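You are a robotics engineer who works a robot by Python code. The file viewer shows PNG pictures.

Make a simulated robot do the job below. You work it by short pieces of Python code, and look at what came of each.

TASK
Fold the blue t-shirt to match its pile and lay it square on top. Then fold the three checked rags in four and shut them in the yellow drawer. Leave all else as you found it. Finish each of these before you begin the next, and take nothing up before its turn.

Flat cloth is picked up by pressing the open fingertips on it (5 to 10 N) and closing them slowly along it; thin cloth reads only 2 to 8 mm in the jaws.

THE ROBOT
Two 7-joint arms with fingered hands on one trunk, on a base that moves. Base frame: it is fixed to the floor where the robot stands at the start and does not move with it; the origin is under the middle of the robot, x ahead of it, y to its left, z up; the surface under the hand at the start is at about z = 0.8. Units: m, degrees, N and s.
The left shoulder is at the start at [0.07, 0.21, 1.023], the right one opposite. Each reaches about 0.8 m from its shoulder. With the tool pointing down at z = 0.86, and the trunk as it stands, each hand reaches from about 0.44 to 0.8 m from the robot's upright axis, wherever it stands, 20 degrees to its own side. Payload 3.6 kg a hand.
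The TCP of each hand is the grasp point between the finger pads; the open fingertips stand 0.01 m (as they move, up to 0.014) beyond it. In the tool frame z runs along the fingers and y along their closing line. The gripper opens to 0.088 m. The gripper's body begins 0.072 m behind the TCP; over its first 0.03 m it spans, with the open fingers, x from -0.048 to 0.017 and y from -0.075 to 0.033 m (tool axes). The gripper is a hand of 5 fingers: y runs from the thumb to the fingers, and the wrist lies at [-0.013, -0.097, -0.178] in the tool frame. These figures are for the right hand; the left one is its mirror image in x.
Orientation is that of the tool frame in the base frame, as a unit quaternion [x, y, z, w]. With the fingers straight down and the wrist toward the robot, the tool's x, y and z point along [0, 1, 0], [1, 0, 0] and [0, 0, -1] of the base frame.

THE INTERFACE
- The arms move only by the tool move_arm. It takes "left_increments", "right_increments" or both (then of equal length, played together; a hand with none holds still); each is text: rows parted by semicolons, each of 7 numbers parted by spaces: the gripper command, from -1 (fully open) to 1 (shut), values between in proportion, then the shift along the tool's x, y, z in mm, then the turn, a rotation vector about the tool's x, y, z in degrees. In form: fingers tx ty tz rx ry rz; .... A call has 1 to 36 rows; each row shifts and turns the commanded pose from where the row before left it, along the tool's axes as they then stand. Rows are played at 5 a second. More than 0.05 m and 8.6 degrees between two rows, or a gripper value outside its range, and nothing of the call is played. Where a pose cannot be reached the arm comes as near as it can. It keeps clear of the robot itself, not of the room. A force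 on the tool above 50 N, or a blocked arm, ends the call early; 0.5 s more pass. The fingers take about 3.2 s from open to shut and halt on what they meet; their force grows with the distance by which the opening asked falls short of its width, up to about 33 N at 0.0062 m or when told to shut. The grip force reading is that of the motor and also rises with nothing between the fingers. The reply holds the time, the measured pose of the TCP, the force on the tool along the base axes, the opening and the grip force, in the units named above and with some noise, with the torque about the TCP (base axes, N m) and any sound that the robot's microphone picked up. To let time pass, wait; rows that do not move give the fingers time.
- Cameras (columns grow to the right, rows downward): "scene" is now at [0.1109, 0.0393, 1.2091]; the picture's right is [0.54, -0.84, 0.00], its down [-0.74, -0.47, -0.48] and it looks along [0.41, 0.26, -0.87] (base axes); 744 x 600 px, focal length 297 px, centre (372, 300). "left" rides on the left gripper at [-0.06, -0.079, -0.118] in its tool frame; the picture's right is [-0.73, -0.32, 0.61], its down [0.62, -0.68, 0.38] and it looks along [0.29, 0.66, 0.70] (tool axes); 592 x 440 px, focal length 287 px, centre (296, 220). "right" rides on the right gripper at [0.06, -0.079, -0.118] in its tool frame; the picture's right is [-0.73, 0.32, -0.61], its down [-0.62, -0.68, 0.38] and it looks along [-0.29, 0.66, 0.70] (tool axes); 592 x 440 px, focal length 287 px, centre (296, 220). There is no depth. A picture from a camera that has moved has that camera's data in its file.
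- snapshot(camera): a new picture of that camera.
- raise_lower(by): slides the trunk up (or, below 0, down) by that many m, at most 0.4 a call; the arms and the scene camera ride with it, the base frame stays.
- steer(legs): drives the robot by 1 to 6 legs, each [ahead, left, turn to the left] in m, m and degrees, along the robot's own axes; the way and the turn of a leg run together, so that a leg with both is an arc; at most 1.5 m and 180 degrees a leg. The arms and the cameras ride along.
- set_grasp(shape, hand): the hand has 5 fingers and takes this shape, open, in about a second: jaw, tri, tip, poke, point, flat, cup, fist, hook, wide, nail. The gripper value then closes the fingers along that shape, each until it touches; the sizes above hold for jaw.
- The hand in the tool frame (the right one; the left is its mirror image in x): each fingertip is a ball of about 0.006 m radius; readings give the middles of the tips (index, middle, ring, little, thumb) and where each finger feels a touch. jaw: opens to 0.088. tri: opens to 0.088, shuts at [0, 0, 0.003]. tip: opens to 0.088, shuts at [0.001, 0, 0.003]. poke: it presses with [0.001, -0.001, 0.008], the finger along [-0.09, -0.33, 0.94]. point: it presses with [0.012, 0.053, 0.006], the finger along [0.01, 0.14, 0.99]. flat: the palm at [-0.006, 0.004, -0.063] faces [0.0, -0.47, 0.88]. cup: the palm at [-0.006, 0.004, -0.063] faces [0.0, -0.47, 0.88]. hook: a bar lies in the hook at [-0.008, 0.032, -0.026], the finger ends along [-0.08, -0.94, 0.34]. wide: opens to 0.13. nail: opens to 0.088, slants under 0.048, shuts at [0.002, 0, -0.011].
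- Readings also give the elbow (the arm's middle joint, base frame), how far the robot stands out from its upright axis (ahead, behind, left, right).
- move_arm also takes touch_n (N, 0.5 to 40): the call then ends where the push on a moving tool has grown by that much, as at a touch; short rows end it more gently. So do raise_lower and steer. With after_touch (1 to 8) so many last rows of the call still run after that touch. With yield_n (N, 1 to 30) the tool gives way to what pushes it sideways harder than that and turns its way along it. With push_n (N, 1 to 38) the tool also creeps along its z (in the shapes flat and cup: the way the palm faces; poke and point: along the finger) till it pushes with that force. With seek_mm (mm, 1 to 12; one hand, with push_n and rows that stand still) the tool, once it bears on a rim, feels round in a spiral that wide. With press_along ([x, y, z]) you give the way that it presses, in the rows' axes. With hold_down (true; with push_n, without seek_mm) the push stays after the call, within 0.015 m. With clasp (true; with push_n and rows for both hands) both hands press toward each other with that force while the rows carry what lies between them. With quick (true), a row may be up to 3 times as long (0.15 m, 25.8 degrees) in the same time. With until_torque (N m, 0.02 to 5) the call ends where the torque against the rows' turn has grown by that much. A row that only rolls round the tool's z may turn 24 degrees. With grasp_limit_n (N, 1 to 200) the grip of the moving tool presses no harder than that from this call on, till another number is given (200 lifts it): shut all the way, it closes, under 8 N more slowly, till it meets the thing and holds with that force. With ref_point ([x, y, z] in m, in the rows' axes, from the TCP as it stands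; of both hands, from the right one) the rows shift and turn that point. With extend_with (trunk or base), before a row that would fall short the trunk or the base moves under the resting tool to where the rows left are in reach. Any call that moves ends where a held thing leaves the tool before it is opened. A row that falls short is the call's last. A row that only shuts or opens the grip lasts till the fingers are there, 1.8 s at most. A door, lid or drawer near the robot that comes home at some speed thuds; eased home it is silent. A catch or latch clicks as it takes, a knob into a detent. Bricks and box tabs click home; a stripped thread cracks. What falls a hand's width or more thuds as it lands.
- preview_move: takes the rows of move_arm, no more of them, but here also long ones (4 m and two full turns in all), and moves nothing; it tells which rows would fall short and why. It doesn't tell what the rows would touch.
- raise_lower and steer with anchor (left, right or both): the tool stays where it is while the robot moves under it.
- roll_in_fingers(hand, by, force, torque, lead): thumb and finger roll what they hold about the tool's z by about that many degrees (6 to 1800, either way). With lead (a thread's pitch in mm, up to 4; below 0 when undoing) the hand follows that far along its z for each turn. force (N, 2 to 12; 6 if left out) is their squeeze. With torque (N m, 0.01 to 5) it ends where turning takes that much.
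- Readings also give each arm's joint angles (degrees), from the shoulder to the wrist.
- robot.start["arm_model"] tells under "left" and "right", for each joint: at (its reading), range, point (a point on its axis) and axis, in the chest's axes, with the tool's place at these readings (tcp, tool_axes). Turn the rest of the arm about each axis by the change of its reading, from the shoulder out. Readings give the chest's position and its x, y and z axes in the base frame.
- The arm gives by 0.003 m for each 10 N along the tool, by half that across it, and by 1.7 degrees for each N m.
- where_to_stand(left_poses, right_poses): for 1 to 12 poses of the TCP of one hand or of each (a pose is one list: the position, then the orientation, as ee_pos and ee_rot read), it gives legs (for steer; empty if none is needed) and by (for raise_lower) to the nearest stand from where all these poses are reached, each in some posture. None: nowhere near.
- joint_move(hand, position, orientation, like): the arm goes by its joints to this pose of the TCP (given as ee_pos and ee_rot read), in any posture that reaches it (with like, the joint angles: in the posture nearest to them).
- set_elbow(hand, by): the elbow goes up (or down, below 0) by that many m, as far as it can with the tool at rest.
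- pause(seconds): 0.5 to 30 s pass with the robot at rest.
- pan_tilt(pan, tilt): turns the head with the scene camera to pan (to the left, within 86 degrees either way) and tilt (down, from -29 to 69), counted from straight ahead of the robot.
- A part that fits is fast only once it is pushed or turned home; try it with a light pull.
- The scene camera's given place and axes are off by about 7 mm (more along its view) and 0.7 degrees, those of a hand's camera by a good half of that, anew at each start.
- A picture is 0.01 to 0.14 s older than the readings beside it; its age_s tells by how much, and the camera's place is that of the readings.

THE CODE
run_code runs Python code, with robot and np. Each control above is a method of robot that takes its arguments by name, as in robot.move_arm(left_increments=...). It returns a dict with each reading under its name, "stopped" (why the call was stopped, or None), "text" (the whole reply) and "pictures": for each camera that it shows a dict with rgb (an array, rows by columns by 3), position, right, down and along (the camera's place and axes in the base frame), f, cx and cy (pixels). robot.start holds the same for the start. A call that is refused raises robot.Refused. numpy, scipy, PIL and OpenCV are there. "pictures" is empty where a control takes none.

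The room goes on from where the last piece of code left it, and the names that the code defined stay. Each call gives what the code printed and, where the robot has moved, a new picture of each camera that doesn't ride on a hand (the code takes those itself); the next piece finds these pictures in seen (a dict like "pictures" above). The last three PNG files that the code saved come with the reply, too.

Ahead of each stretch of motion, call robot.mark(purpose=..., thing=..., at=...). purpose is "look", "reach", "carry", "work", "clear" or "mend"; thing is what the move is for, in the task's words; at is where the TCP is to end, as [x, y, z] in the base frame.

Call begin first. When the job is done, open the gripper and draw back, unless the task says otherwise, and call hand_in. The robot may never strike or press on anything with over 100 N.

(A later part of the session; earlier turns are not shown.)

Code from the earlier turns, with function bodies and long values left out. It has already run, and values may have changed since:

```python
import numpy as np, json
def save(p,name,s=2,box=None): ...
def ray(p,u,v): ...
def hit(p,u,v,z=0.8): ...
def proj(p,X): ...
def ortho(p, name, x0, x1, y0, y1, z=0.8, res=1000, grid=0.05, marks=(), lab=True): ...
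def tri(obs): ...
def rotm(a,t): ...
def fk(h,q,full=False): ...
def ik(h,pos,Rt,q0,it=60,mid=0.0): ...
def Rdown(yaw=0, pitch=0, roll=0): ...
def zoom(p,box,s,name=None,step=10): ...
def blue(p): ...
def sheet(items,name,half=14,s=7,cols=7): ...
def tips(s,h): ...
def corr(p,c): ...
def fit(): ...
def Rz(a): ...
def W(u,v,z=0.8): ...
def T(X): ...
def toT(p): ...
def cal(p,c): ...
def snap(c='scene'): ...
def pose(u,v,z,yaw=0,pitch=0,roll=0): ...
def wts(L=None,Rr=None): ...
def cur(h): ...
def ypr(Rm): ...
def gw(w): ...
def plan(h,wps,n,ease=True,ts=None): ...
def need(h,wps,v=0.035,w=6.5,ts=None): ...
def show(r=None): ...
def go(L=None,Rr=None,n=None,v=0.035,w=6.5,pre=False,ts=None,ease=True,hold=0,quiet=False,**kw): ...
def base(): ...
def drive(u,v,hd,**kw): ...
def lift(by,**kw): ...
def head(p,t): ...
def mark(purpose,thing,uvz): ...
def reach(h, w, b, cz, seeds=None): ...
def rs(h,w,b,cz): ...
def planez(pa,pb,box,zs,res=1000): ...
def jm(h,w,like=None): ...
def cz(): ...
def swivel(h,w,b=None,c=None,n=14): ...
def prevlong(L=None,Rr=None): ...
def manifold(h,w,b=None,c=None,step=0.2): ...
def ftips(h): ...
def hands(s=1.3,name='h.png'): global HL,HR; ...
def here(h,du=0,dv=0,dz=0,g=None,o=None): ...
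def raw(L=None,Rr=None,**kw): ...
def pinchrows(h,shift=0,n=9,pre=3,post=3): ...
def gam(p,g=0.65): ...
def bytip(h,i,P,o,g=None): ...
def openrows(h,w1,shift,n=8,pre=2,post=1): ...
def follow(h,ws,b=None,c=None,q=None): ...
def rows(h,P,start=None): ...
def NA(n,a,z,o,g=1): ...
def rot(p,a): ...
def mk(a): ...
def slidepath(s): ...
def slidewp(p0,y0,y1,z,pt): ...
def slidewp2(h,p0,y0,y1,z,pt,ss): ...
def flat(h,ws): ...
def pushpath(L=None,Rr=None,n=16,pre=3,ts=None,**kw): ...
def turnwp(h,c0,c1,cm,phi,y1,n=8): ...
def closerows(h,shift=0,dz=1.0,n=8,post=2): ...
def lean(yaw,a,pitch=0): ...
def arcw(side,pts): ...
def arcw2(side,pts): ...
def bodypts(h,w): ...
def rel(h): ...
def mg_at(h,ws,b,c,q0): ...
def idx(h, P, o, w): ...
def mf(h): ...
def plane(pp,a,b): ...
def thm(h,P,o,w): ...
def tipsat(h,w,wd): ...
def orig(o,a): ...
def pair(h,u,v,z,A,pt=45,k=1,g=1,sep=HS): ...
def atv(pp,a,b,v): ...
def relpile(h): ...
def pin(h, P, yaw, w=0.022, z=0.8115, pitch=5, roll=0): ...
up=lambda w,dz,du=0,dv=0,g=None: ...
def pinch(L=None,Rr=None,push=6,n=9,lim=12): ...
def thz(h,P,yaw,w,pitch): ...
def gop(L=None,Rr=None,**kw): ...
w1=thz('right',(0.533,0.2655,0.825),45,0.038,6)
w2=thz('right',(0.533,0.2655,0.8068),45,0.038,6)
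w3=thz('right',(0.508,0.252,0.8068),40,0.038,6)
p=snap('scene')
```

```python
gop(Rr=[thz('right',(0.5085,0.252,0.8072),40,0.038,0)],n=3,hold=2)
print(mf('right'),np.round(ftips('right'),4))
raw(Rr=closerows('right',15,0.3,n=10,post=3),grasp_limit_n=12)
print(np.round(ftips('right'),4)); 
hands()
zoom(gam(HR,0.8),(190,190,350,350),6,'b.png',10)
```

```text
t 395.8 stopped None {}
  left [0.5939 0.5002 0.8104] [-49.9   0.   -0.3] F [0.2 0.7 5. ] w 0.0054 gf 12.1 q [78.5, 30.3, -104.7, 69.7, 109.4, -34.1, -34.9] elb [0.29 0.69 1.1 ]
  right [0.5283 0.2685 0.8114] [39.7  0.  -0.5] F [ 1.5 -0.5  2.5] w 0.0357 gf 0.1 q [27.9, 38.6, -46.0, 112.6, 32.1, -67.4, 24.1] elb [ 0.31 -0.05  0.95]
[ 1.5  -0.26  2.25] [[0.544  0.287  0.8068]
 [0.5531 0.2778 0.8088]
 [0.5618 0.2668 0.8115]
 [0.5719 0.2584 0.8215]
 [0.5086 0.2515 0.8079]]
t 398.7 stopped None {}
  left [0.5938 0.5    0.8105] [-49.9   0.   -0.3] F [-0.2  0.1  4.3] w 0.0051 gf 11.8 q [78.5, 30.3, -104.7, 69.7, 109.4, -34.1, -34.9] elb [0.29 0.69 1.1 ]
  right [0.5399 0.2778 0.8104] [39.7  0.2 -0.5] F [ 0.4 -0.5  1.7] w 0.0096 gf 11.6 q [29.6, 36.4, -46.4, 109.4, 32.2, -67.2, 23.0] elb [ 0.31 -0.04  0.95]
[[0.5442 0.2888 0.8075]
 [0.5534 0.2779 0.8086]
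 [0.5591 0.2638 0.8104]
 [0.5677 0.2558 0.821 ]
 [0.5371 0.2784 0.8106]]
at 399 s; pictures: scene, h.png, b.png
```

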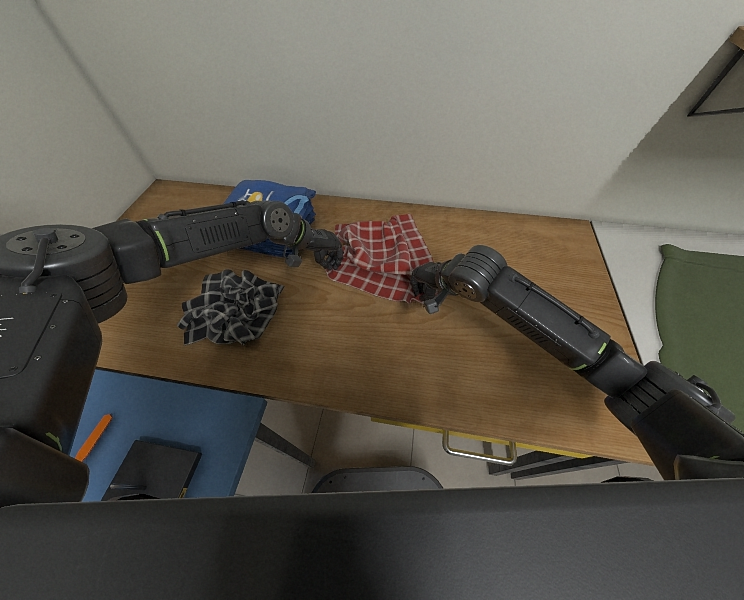

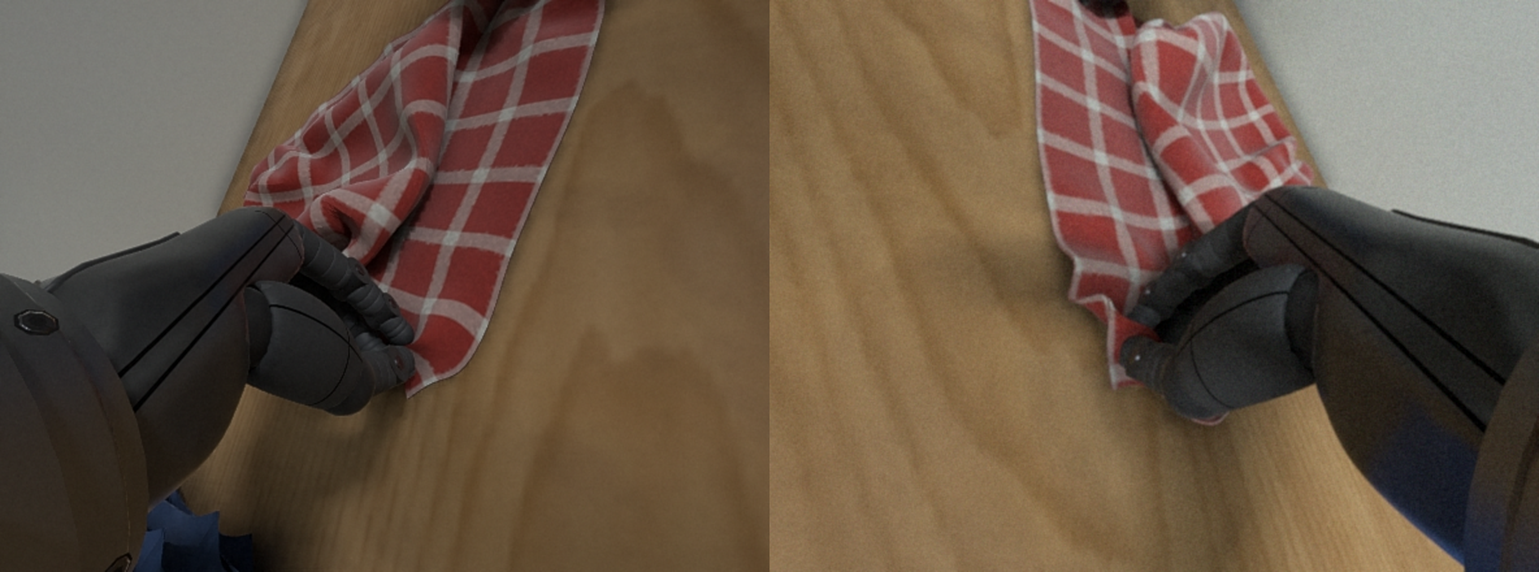

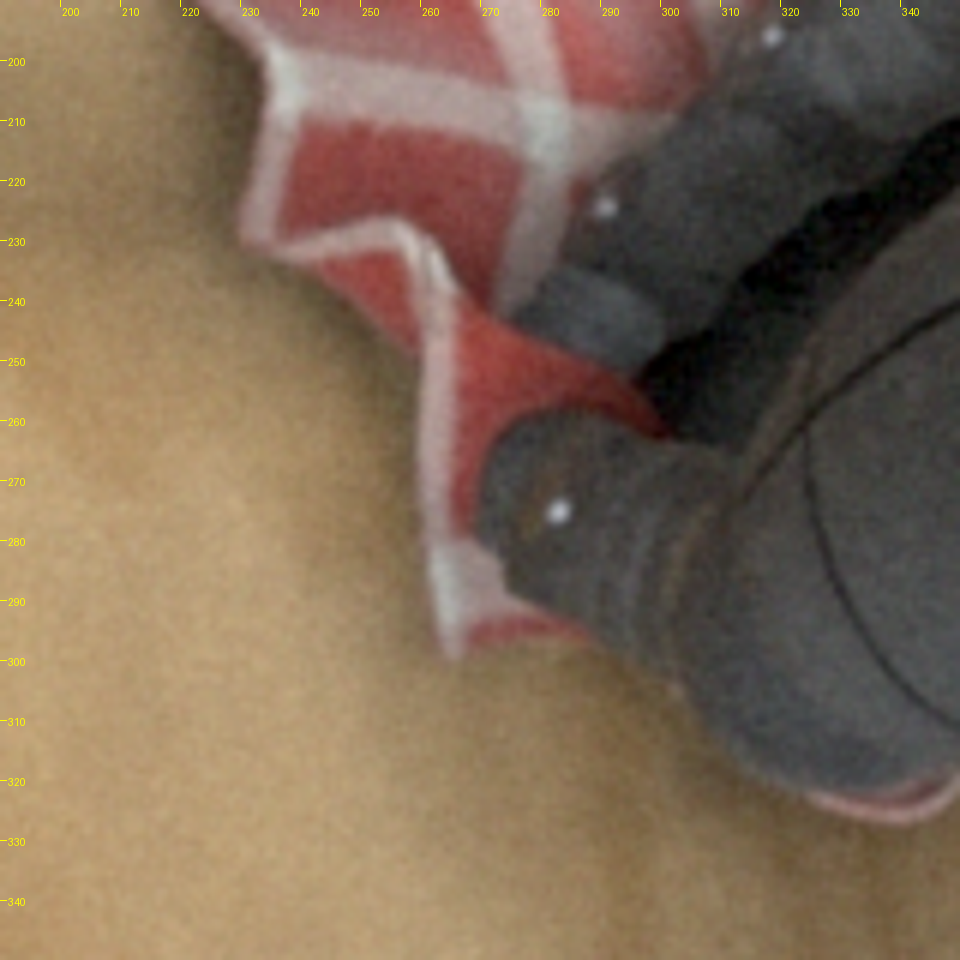

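```python
mark('work','red checked rag',(0.55,0.39,0.87))
gop(L=[here('left',dz=0.02),(0.58,0.498,0.875,-48,8,0,1)],Rr=[here('right',dz=0.02),(0.535,0.277,0.875,40,8,0,1)],v=0.015,hold=1)
p=snap('scene'); hands()
```

```text
t 401.3 stopped None {}
  left [0.581  0.4974 0.8742] [-47.7   8.    0. ] F [-0.1  0.5  0. ] w 0.0048 gf 11.9 q [84.8, 39.5, -105.4, 85.1, 106.8, -28.1, -26.4] elb [0.26 0.73 1.13]
  right [0.5352 0.2769 0.8745] [40.2  7.8  0.1] F [ 0.8 -0.5  0.4] w 0.0057 gf 12.1 q [29.3, 40.4, -41.6, 120.1, 33.2, -68.1, 25.9] elb [ 0.31 -0.06  0.96]
at 401 s; pictures: scene, h.png
```

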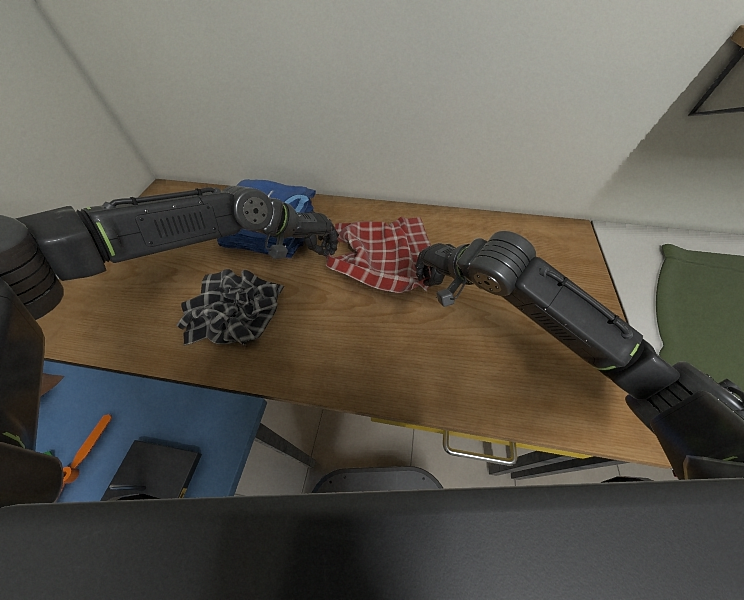

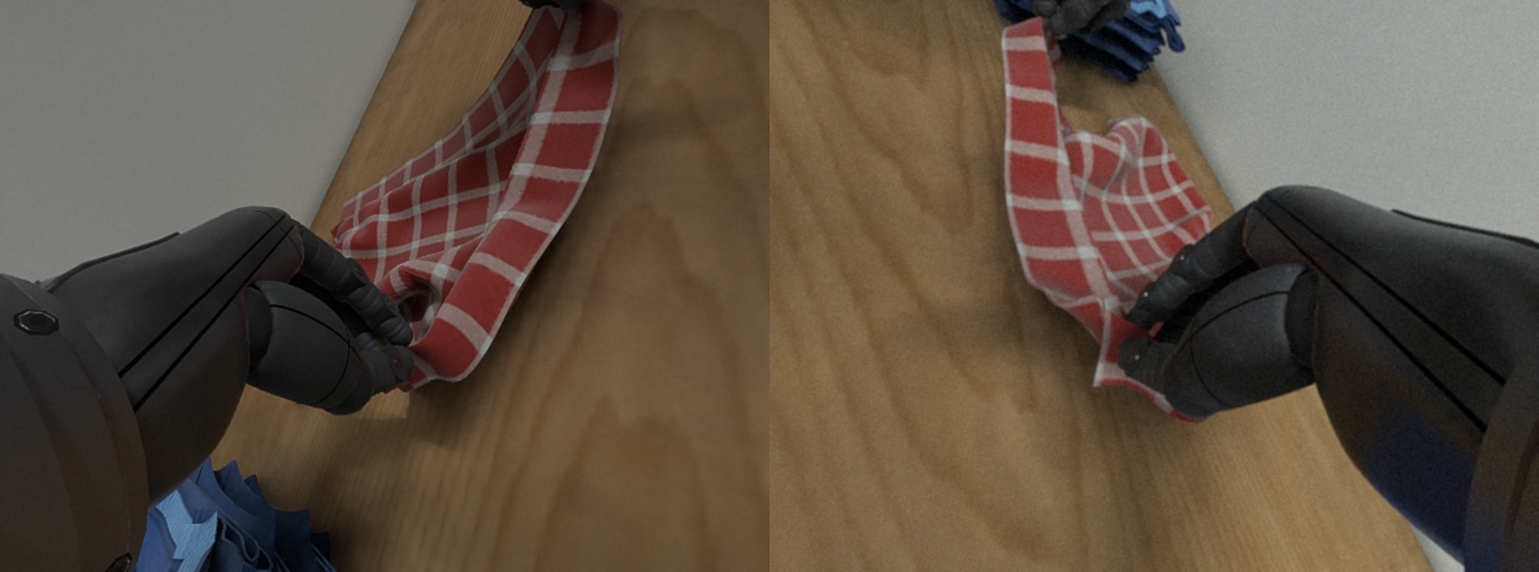

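```python
def rp(h,u,v,z,A=0,pt=15,sep=0.12,yl=-50,yr=40,g=1,du=0.0):
    sg=1 if h=='left' else -1; a=np.radians(A)
    return (u-sg*sep*np.sin(a)+(du if sg>0 else -du)*np.cos(a),v+sg*sep*np.cos(a),z,A+(yl if sg>0 else yr),pt,0,g)
def both(pts,**kw): return dict(L=[rp('left',*x,**kw) for x in pts],Rr=[rp('right',*x,**kw) for x in pts])
d=both([(0.57,0.385,0.98,2,15),(0.54,0.385,1.10,11.7,22)])
follow('left',d['L']); follow('right',d['Rr'])
gop(**d,v=0.025,hold=3)
p=snap('scene'); hands()
```

```text
left [0.566, 0.505, 0.98, -48.0, 15.0, 0.0] [ 75  48 -77  95  97 -43 -21] err 0.000 mg 37 elb [0.22 0.75 1.12] wr [0.48 0.62 1.13]
   left [0.516, 0.503, 1.1, -38.3, 22.0, 0.0] [ 84  59 -70 115  86 -46   8] err 0.000 mg 29 elb [0.18 0.78 1.16] wr [0.4  0.61 1.23]
   right [0.574, 0.265, 0.98, 42.0, 15.0, 0.0] [ 58  54 -60 119  49 -57  34] err 0.000 mg 23 elb [ 0.36 -0.1   1.07] wr [0.48 0.16 1.13]
   right [0.564, 0.267, 1.1, 51.7, 22.0, 0.0] [ 79  59 -64 120  72 -52  24] err 0.000 mg 24 elb [ 0.36 -0.12  1.14] wr [0.48 0.14 1.23]
t 404.7 stopped None {}
  left [0.5151 0.5027 1.0999] [-38.6  22.4   0. ] F [ 0.6 -0.2  0.2] w 0.0048 gf 12.1 q [112.1, 60.1, -104.5, 116.1, 94.4, -30.5, 8.5] elb [0.16 0.79 1.23]
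  right [0.5637 0.2663 1.0999] [51.8 22.2 -0. ] F [ 1.1 -0.5  1.4] w 0.0057 gf 12.3 q [56.2, 49.5, -34.8, 121.1, 66.4, -67.5, 17.1] elb [ 0.37 -0.09  1.07]
at 405 s; pictures: scene, h.png
```

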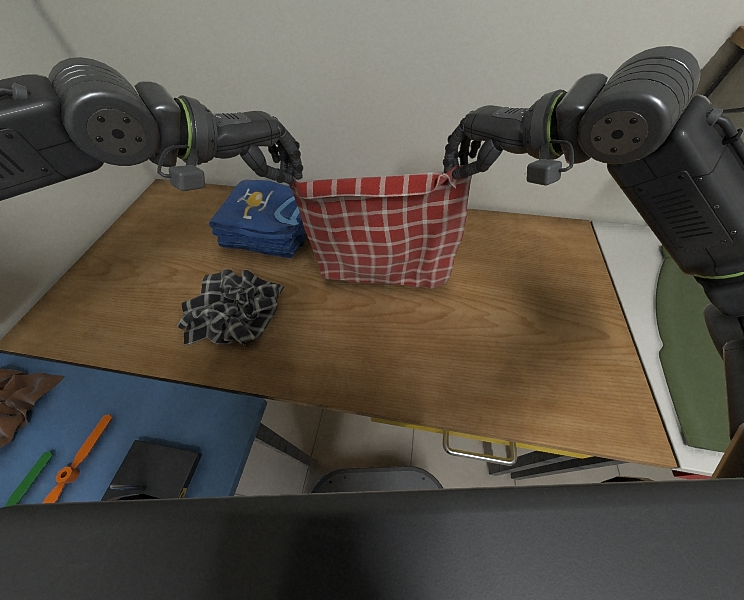

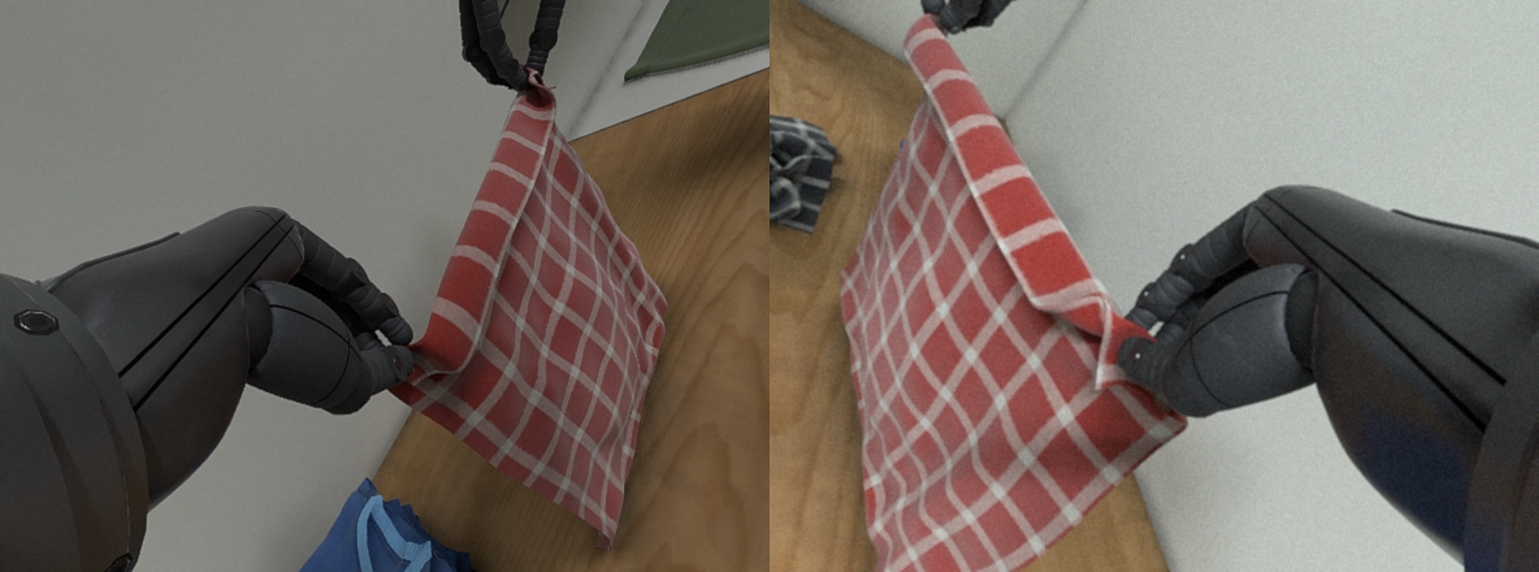

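```python
zoom(gam(p,0.8),(280,160,490,300),5,'a.png',10)
print(tri([(p,325,279),(HL,468,423)]))
print(tri([(p,449,283),(HL,513,233)]))
```

```text
(array([0.55669337, 0.50718159, 0.80699591]), [array([-0.3,  0.3]), array([-0.7, -1.1])])
(array([0.61331441, 0.21754865, 0.76450341]), [array([-2.4,  4.2]), array([-6.9, -4.9])])
at 405 s; pictures: a.png
```

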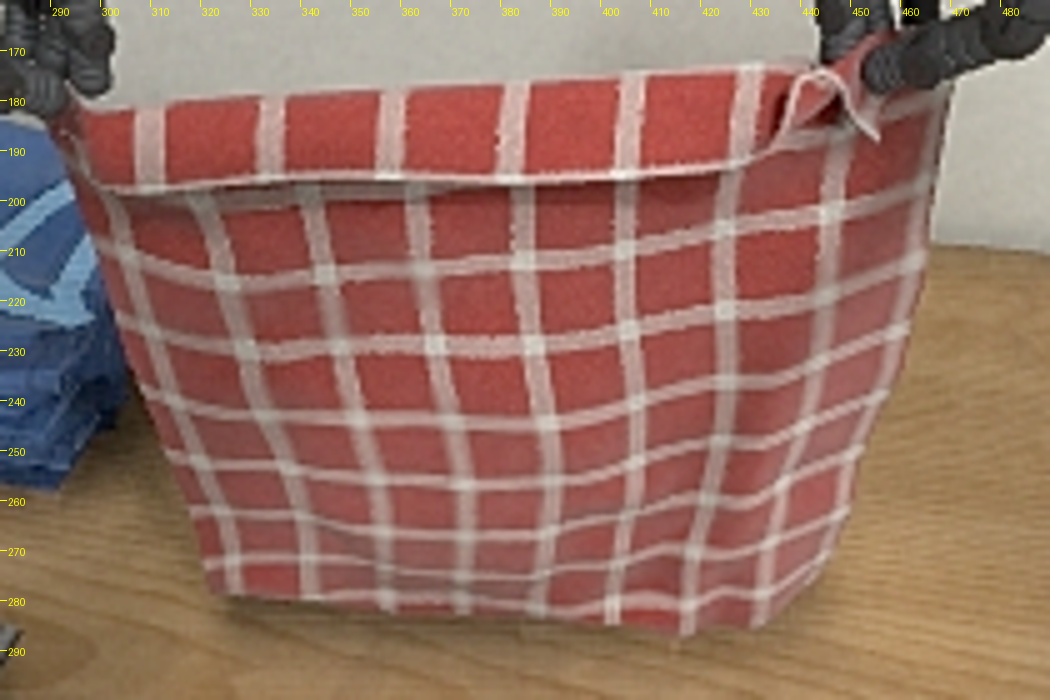

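```python
lift(0.09)
show()
p=snap('scene'); hands()
zoom(gam(p,0.8),(280,160,490,320),5,'a.png',10)
```

```text
chest [-0.0243, 0.2877, 1.2552] None
t 407.5 stopped None {}
  left [0.5152 0.5027 1.1893] [-38.6  22.1  -0.1] F [0.2 0.2 0. ] w 0.0048 gf 12.0 q [113.1, 60.0, -105.8, 116.1, 94.8, -29.9, 8.4] elb [0.16 0.79 1.32]
  right [0.5646 0.2664 1.1892] [51.7 22.1 -0. ] F [ 1.  -0.9  1.3] w 0.0057 gf 11.6 q [56.4, 49.7, -35.1, 121.0, 66.4, -67.3, 17.1] elb [ 0.37 -0.09  1.16]
at 408 s; pictures: scene, h.png, a.png
```

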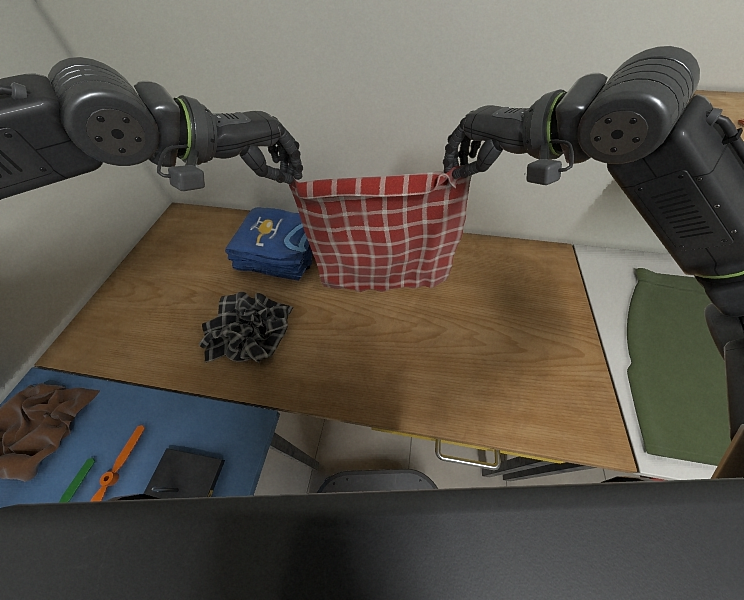

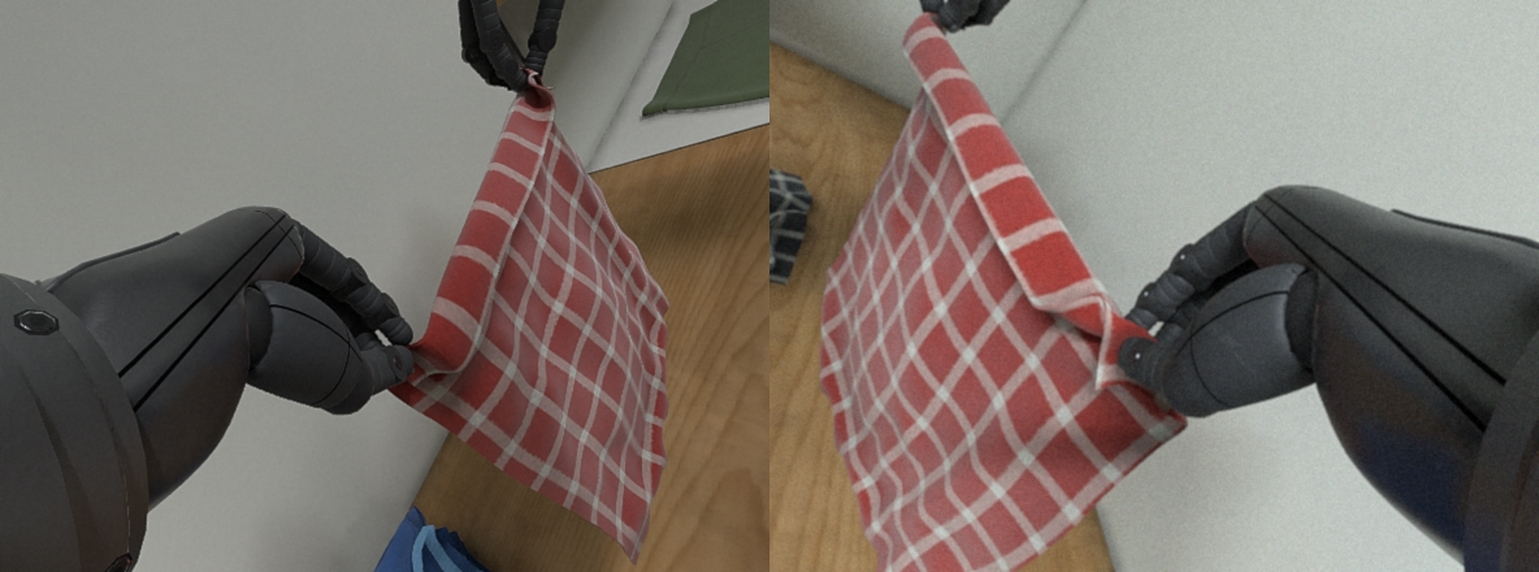

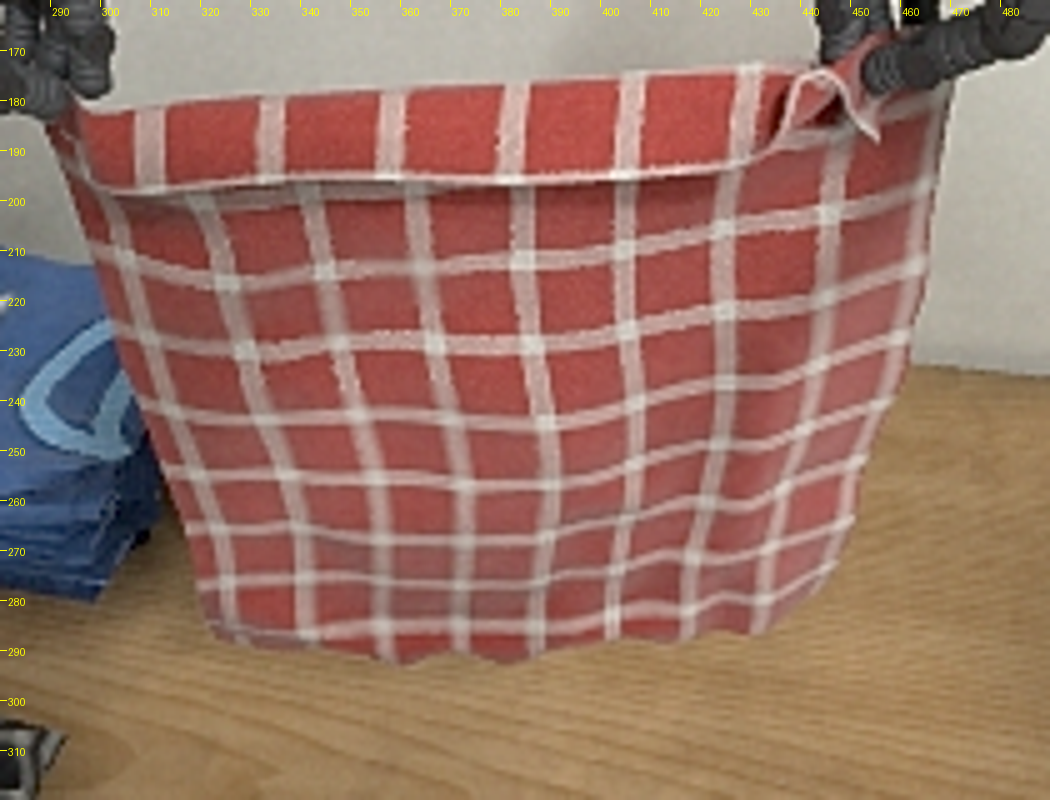

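```python
zoom(gam(HL,0.8),(280,180,530,440),4,'a.png',10)
print(tri([(p,323,288),(HL,489,433)]))
# rows on the mid column intersected with the hanging plane
pl=cur('left')[0]; pr=cur('right')[0]; nn=np.cross(pl-pr,[0,0,1]); nn/=np.linalg.norm(nn); dd=nn@pl+0.008
def onpl(pp,a,b):
    d=ray(pp,a,b); o=np.array(pp['position']); return o+d*(dd-nn@o)/(nn@d)
for uv in [(384.5,212),(386.5,229),(389,244.5),(390,257),(389,268),(388,277),(387.5,285),(386,292)]: print(np.round(onpl(p,*uv),3))
```

```text
(array([0.536755 , 0.5060209, 0.8913561]), [array([ 0.3, -0.4]), array([1. , 1.4])])
[0.551 0.369 1.115]
[0.552 0.365 1.077]
[0.553 0.359 1.038]
[0.554 0.356 1.004]
[0.554 0.357 0.97 ]
[0.554 0.358 0.94 ]
[0.554 0.358 0.911]
[0.553 0.361 0.884]
at 408 s; pictures: a.png
```

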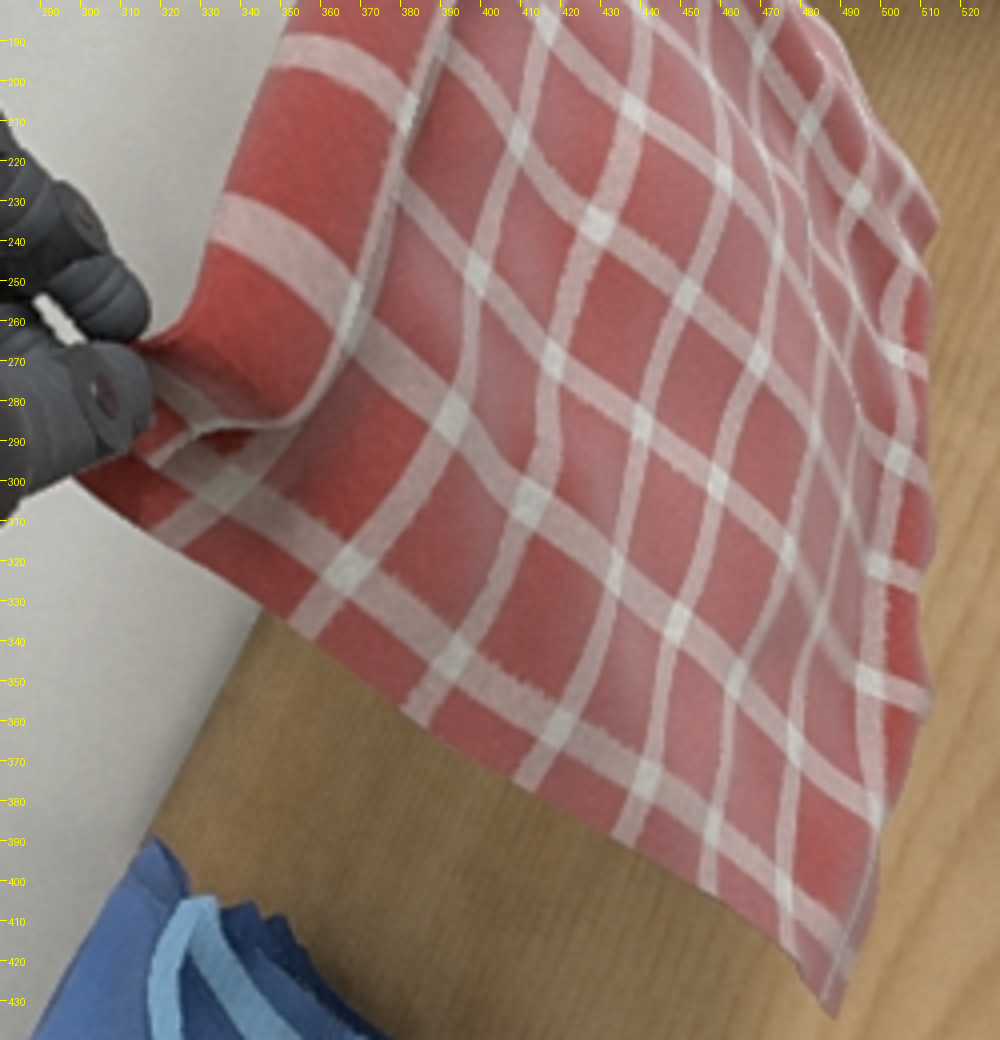

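```python
drive(-0.2,0.27,0)
head(5,58)
VC=0.33
d=both([(0.255,VC-0.01,1.15,0,20),(0.245,VC,1.062,0,15)])
follow('left',d['L']); follow('right',d['Rr'])
gop(**d,v=0.02,hold=4)
p=snap('scene'); hands()
```

```text
base [-0.198  0.267  0.5  ] None [0.57, 0.27, 0.53, 0.51]
   left [0.255, 0.44, 1.15, -50.0, 20.0, 0.0] [ 88  78 -82 128  93 -38   1] err 0.000 mg 15 elb [-0.04  0.77  1.26] wr [0.17 0.56 1.28]
   left [0.245, 0.45, 1.062, -50.0, 15.0, 0.0] [ 69  77 -77 128  82 -35   0] err 0.000 mg 15 elb [-0.04  0.77  1.23] wr [0.16 0.57 1.21]
   right [0.255, 0.2, 1.15, 40.0, 20.0, 0.0] [ 78  56 -70 136  54 -59  47] err 0.000 mg 8 elb [ 0.07 -0.18  1.22] wr [0.15 0.09 1.28]
   right [0.245, 0.21, 1.062, 40.0, 15.0, 0.0] [ 72  53 -81 135  40 -56  52] err 0.000 mg 9 elb [ 0.07 -0.17  1.19] wr [0.15 0.11 1.21]
t 417.2 stopped None {}
  left [0.2442 0.4504 1.0623] [-50.  15.   0.] F [ 0.3 -0.2  0.4] w 0.0048 gf 11.4 q [103.6, 76.3, -114.8, 129.6, 80.5, -27.2, 5.5] elb [-0.04  0.77  1.27]
  right [0.2445 0.2102 1.062 ] [39.8 15.1  0.2] F [ 0.9 -0.8  1.2] w 0.0057 gf 11.9 q [48.1, 49.0, -54.8, 136.1, 41.3, -66.3, 37.8] elb [ 0.05 -0.15  1.12]
at 417 s; pictures: scene, h.png
```

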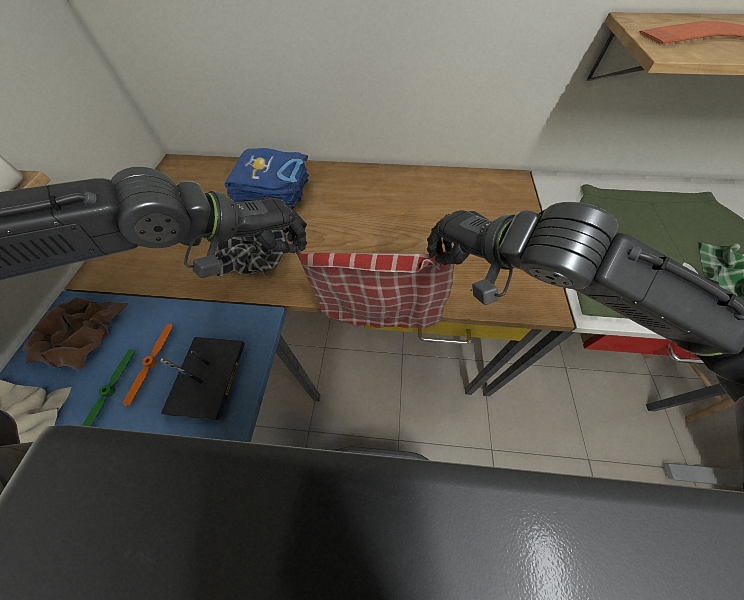

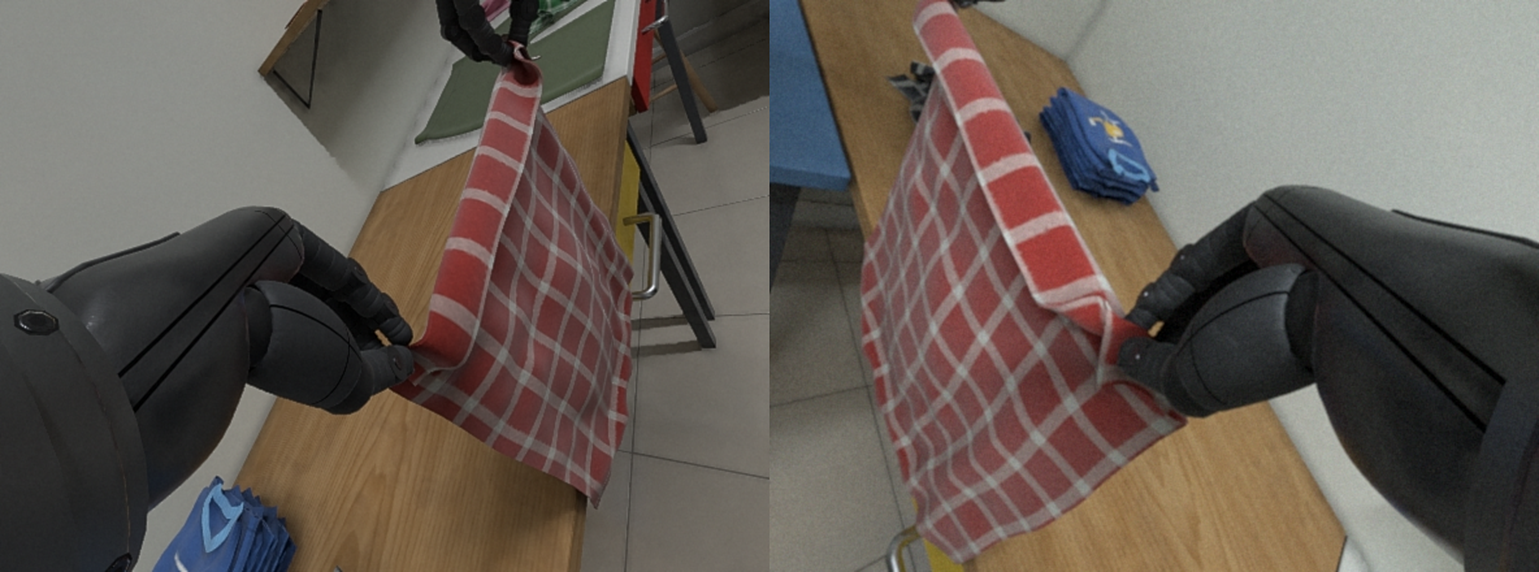

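```python
d=both([(0.30,VC,1.058,0,15),(0.345,VC,1.039,0,17),(0.405,VC,0.974,0,20),(0.46,VC,0.907,0,22)])
gop(**d,v=0.018,hold=2)
p=snap('scene'); hands()
ortho(gam(p,0.8),'o.png',0.2,0.56,0.12,0.56,0.801,res=2200,grid=0.02);
```

```text
t 423.1 stopped None {}
  left [0.4609 0.4499 0.9062] [-50.1  21.9  -0.1] F [0.4 0.4 0.4] w 0.0048 gf 12.8 q [61.4, 37.1, -79.6, 57.5, 133.4, -30.0, -71.7] elb [0.1  0.65 1.14]
  right [0.4607 0.2099 0.9069] [40.3 21.9 -0.3] F [ 0.9 -1.2  1.6] w 0.0057 gf 12.2 q [50.7, 27.6, -63.7, 70.8, 60.9, -24.7, -6.1] elb [ 0.1  -0.06  1.09]
at 423 s; pictures: scene, h.png, o.png
```

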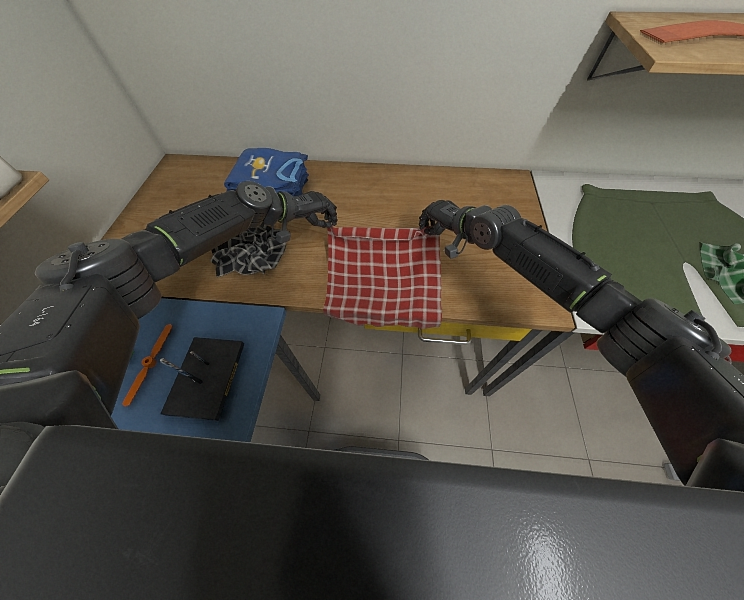

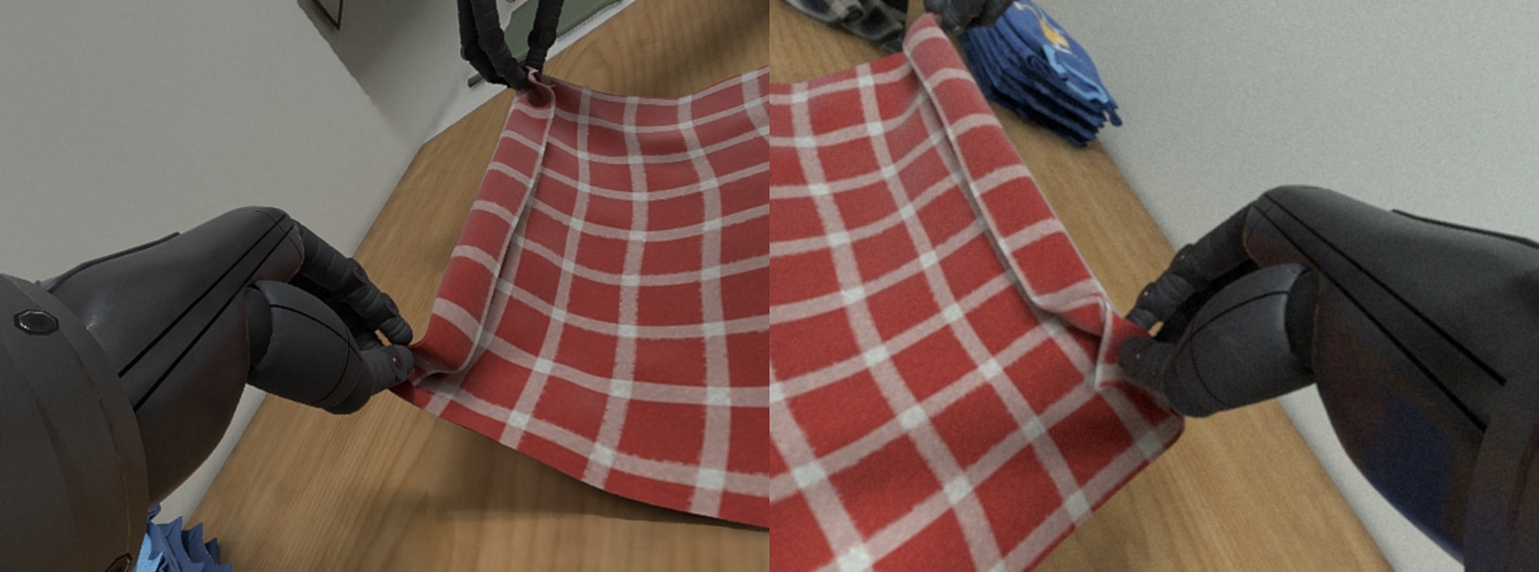

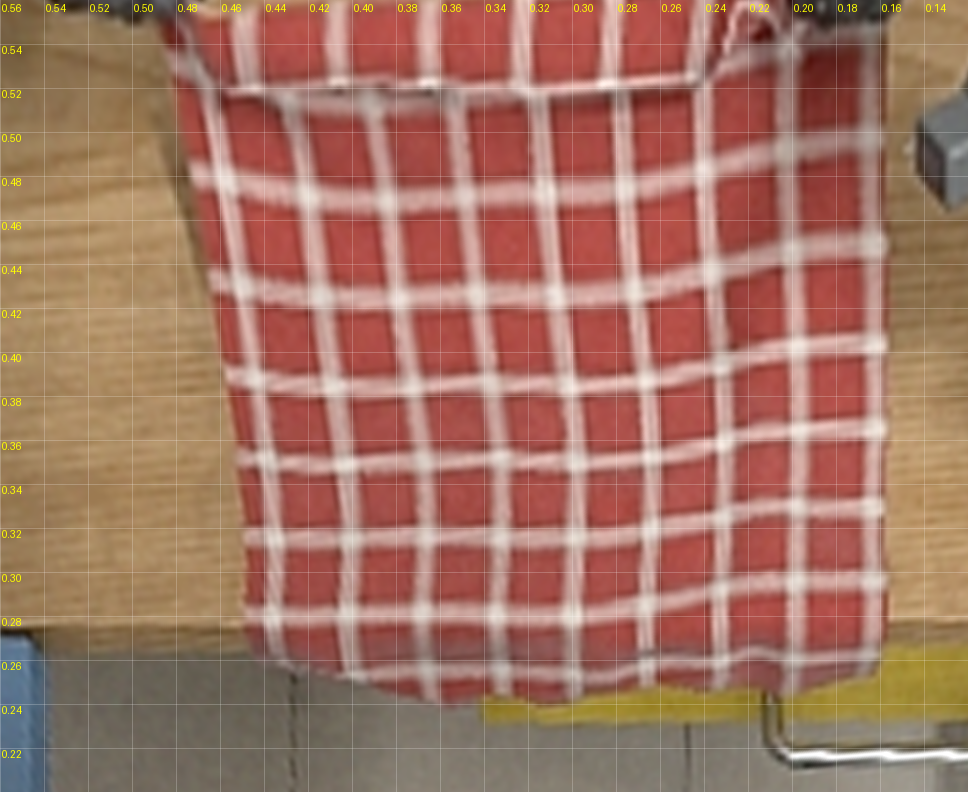

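```python
d=both([(0.405,0.325,0.908,0,22),(0.35,0.32,0.893,0,25),(0.305,0.318,0.866,0,28),(0.282,0.318,0.842,0,30)],du=-0.005,sep=0.119)
gop(**d,v=0.014,hold=2)
p=snap('scene'); hands()
ortho(gam(p,0.8),'o.png',0.2,0.56,0.12,0.56,0.808,res=2200,grid=0.02);
```

```text
t 428.1 stopped None {}
  left [0.2765 0.4371 0.8428] [-50.2  30.1   0.1] F [0.6 0.7 0.7] w 0.0048 gf 12.2 q [20.0, 54.5, -55.6, 96.3, 133.9, -12.1, -88.7] elb [-0.05  0.72  1.08]
  right [0.2862 0.1995 0.8426] [39.7 29.9  0.3] F [ 0.9 -2.1  2.3] w 0.0057 gf 11.9 q [11.6, 38.1, -46.6, 102.4, 18.7, -16.3, 17.3] elb [-0.05 -0.11  1.01]
at 428 s; pictures: scene, h.png, o.png
```

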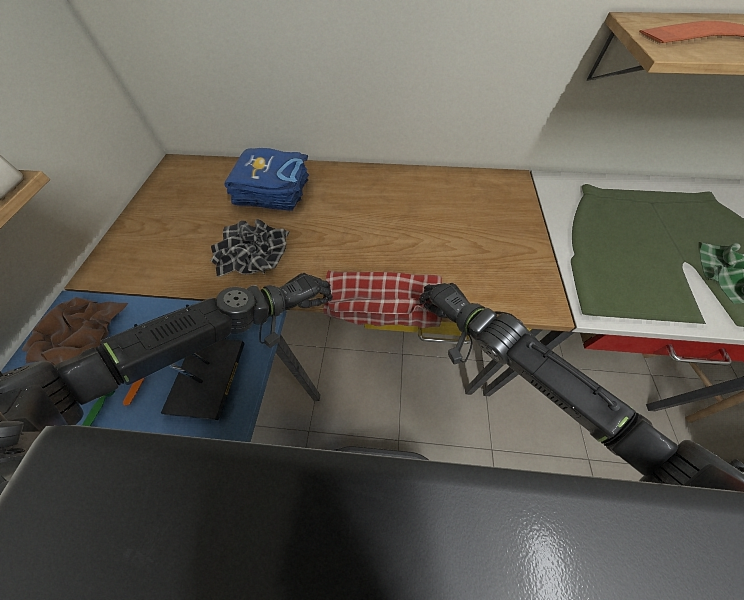

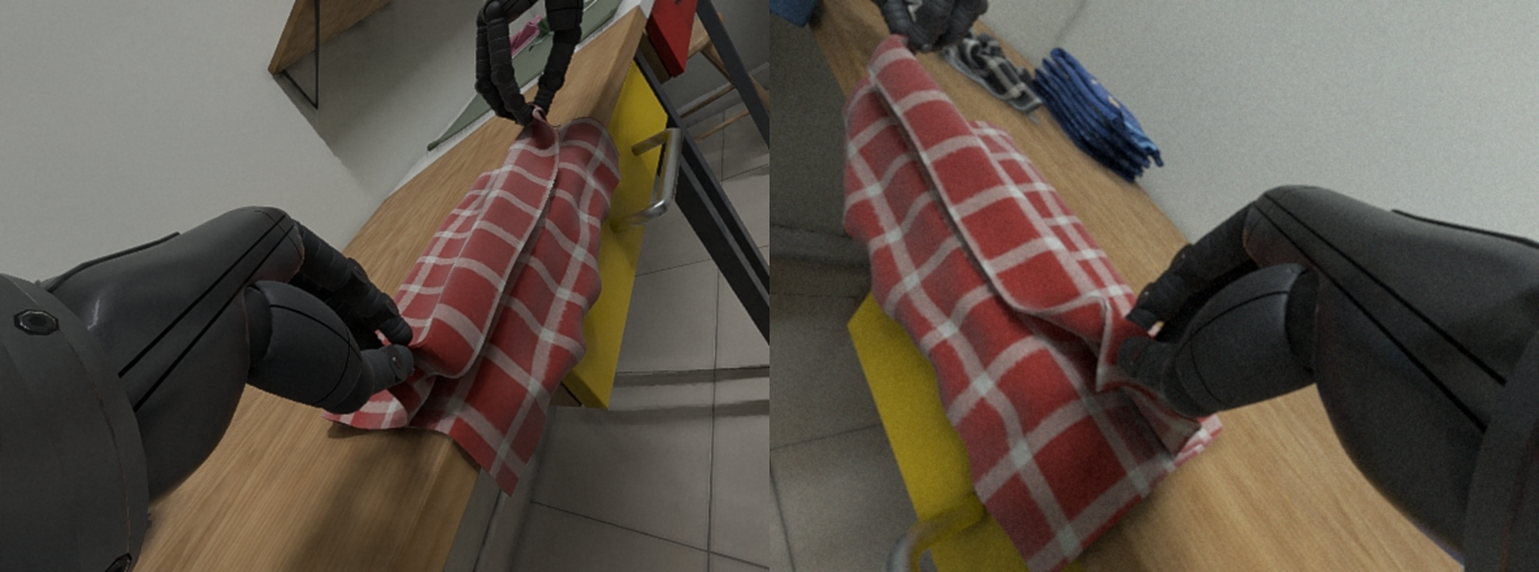

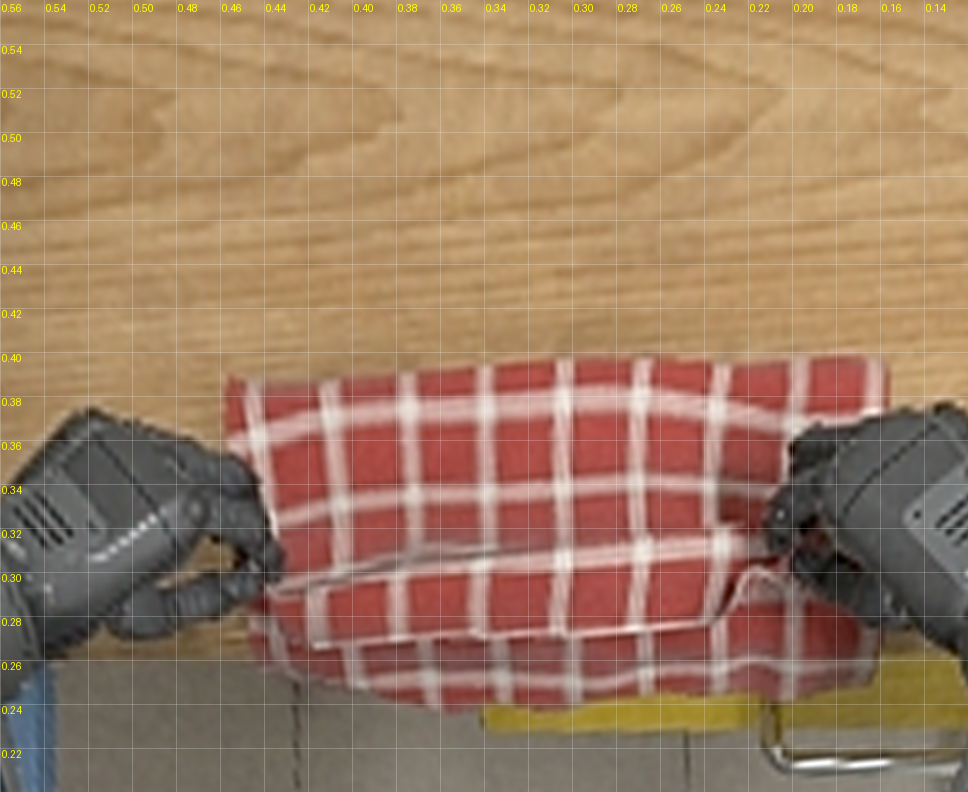

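```python
gop(L=[(0.253,0.435,0.822,-50,32,0,1)],Rr=[(0.264,0.201,0.822,40,32,0,1)],v=0.01)
mark('clear','red checked rag',(0.24,0.49,0.87))
g=gw(0.03)
gop(L=[(0.252,0.437,0.824,-50,32,0,g),(0.245,0.455,0.845,-50,28,0,g),(0.25,0.475,0.885,-50,20,0,g)],Rr=[(0.263,0.199,0.824,40,32,0,g),(0.255,0.18,0.845,40,28,0,g),(0.26,0.15,0.885,40,20,0,g)],n=14,ts=[0.45,0.75,1.0],ease=False,hold=1)
p=snap('scene'); hands()
ortho(gam(p,0.8),'o.png',0.2,0.56,0.12,0.56,0.805,res=2200,grid=0.02);
```

```text
t 430.3 stopped None {}
  left [0.2523 0.4331 0.8223] [-49.7  32.    0.1] F [0.4 0.7 1. ] w 0.0048 gf 12.1 q [8.4, 50.8, -45.1, 95.7, 135.3, -14.9, -97.2] elb [-0.08  0.71  1.05]
  right [0.264  0.2007 0.8222] [40.  32.1 -0.1] F [ 1.1 -1.7  1.9] w 0.0057 gf 11.7 q [5.1, 35.9, -43.8, 101.2, 14.1, -11.2, 15.9] elb [-0.08 -0.1   1.  ]
t 434.5 stopped None {}
  left [0.2505 0.4762 0.8842] [-50.  20.  -0.] F [0.2 0.2 0.2] w 0.03 gf 0.1 q [58.1, 69.8, -98.4, 109.3, 119.2, -2.9, -56.9] elb [-0.02  0.76  1.18]
  right [0.2605 0.1514 0.8849] [40.3 20.1 -0.1] F [ 1.3 -1.2  1.3] w 0.0279 gf 0.0 q [14.3, 50.9, -46.1, 116.6, 28.7, -30.8, 18.6] elb [-0.05 -0.16  1.06]
at 434 s; pictures: scene, h.png, o.png
```

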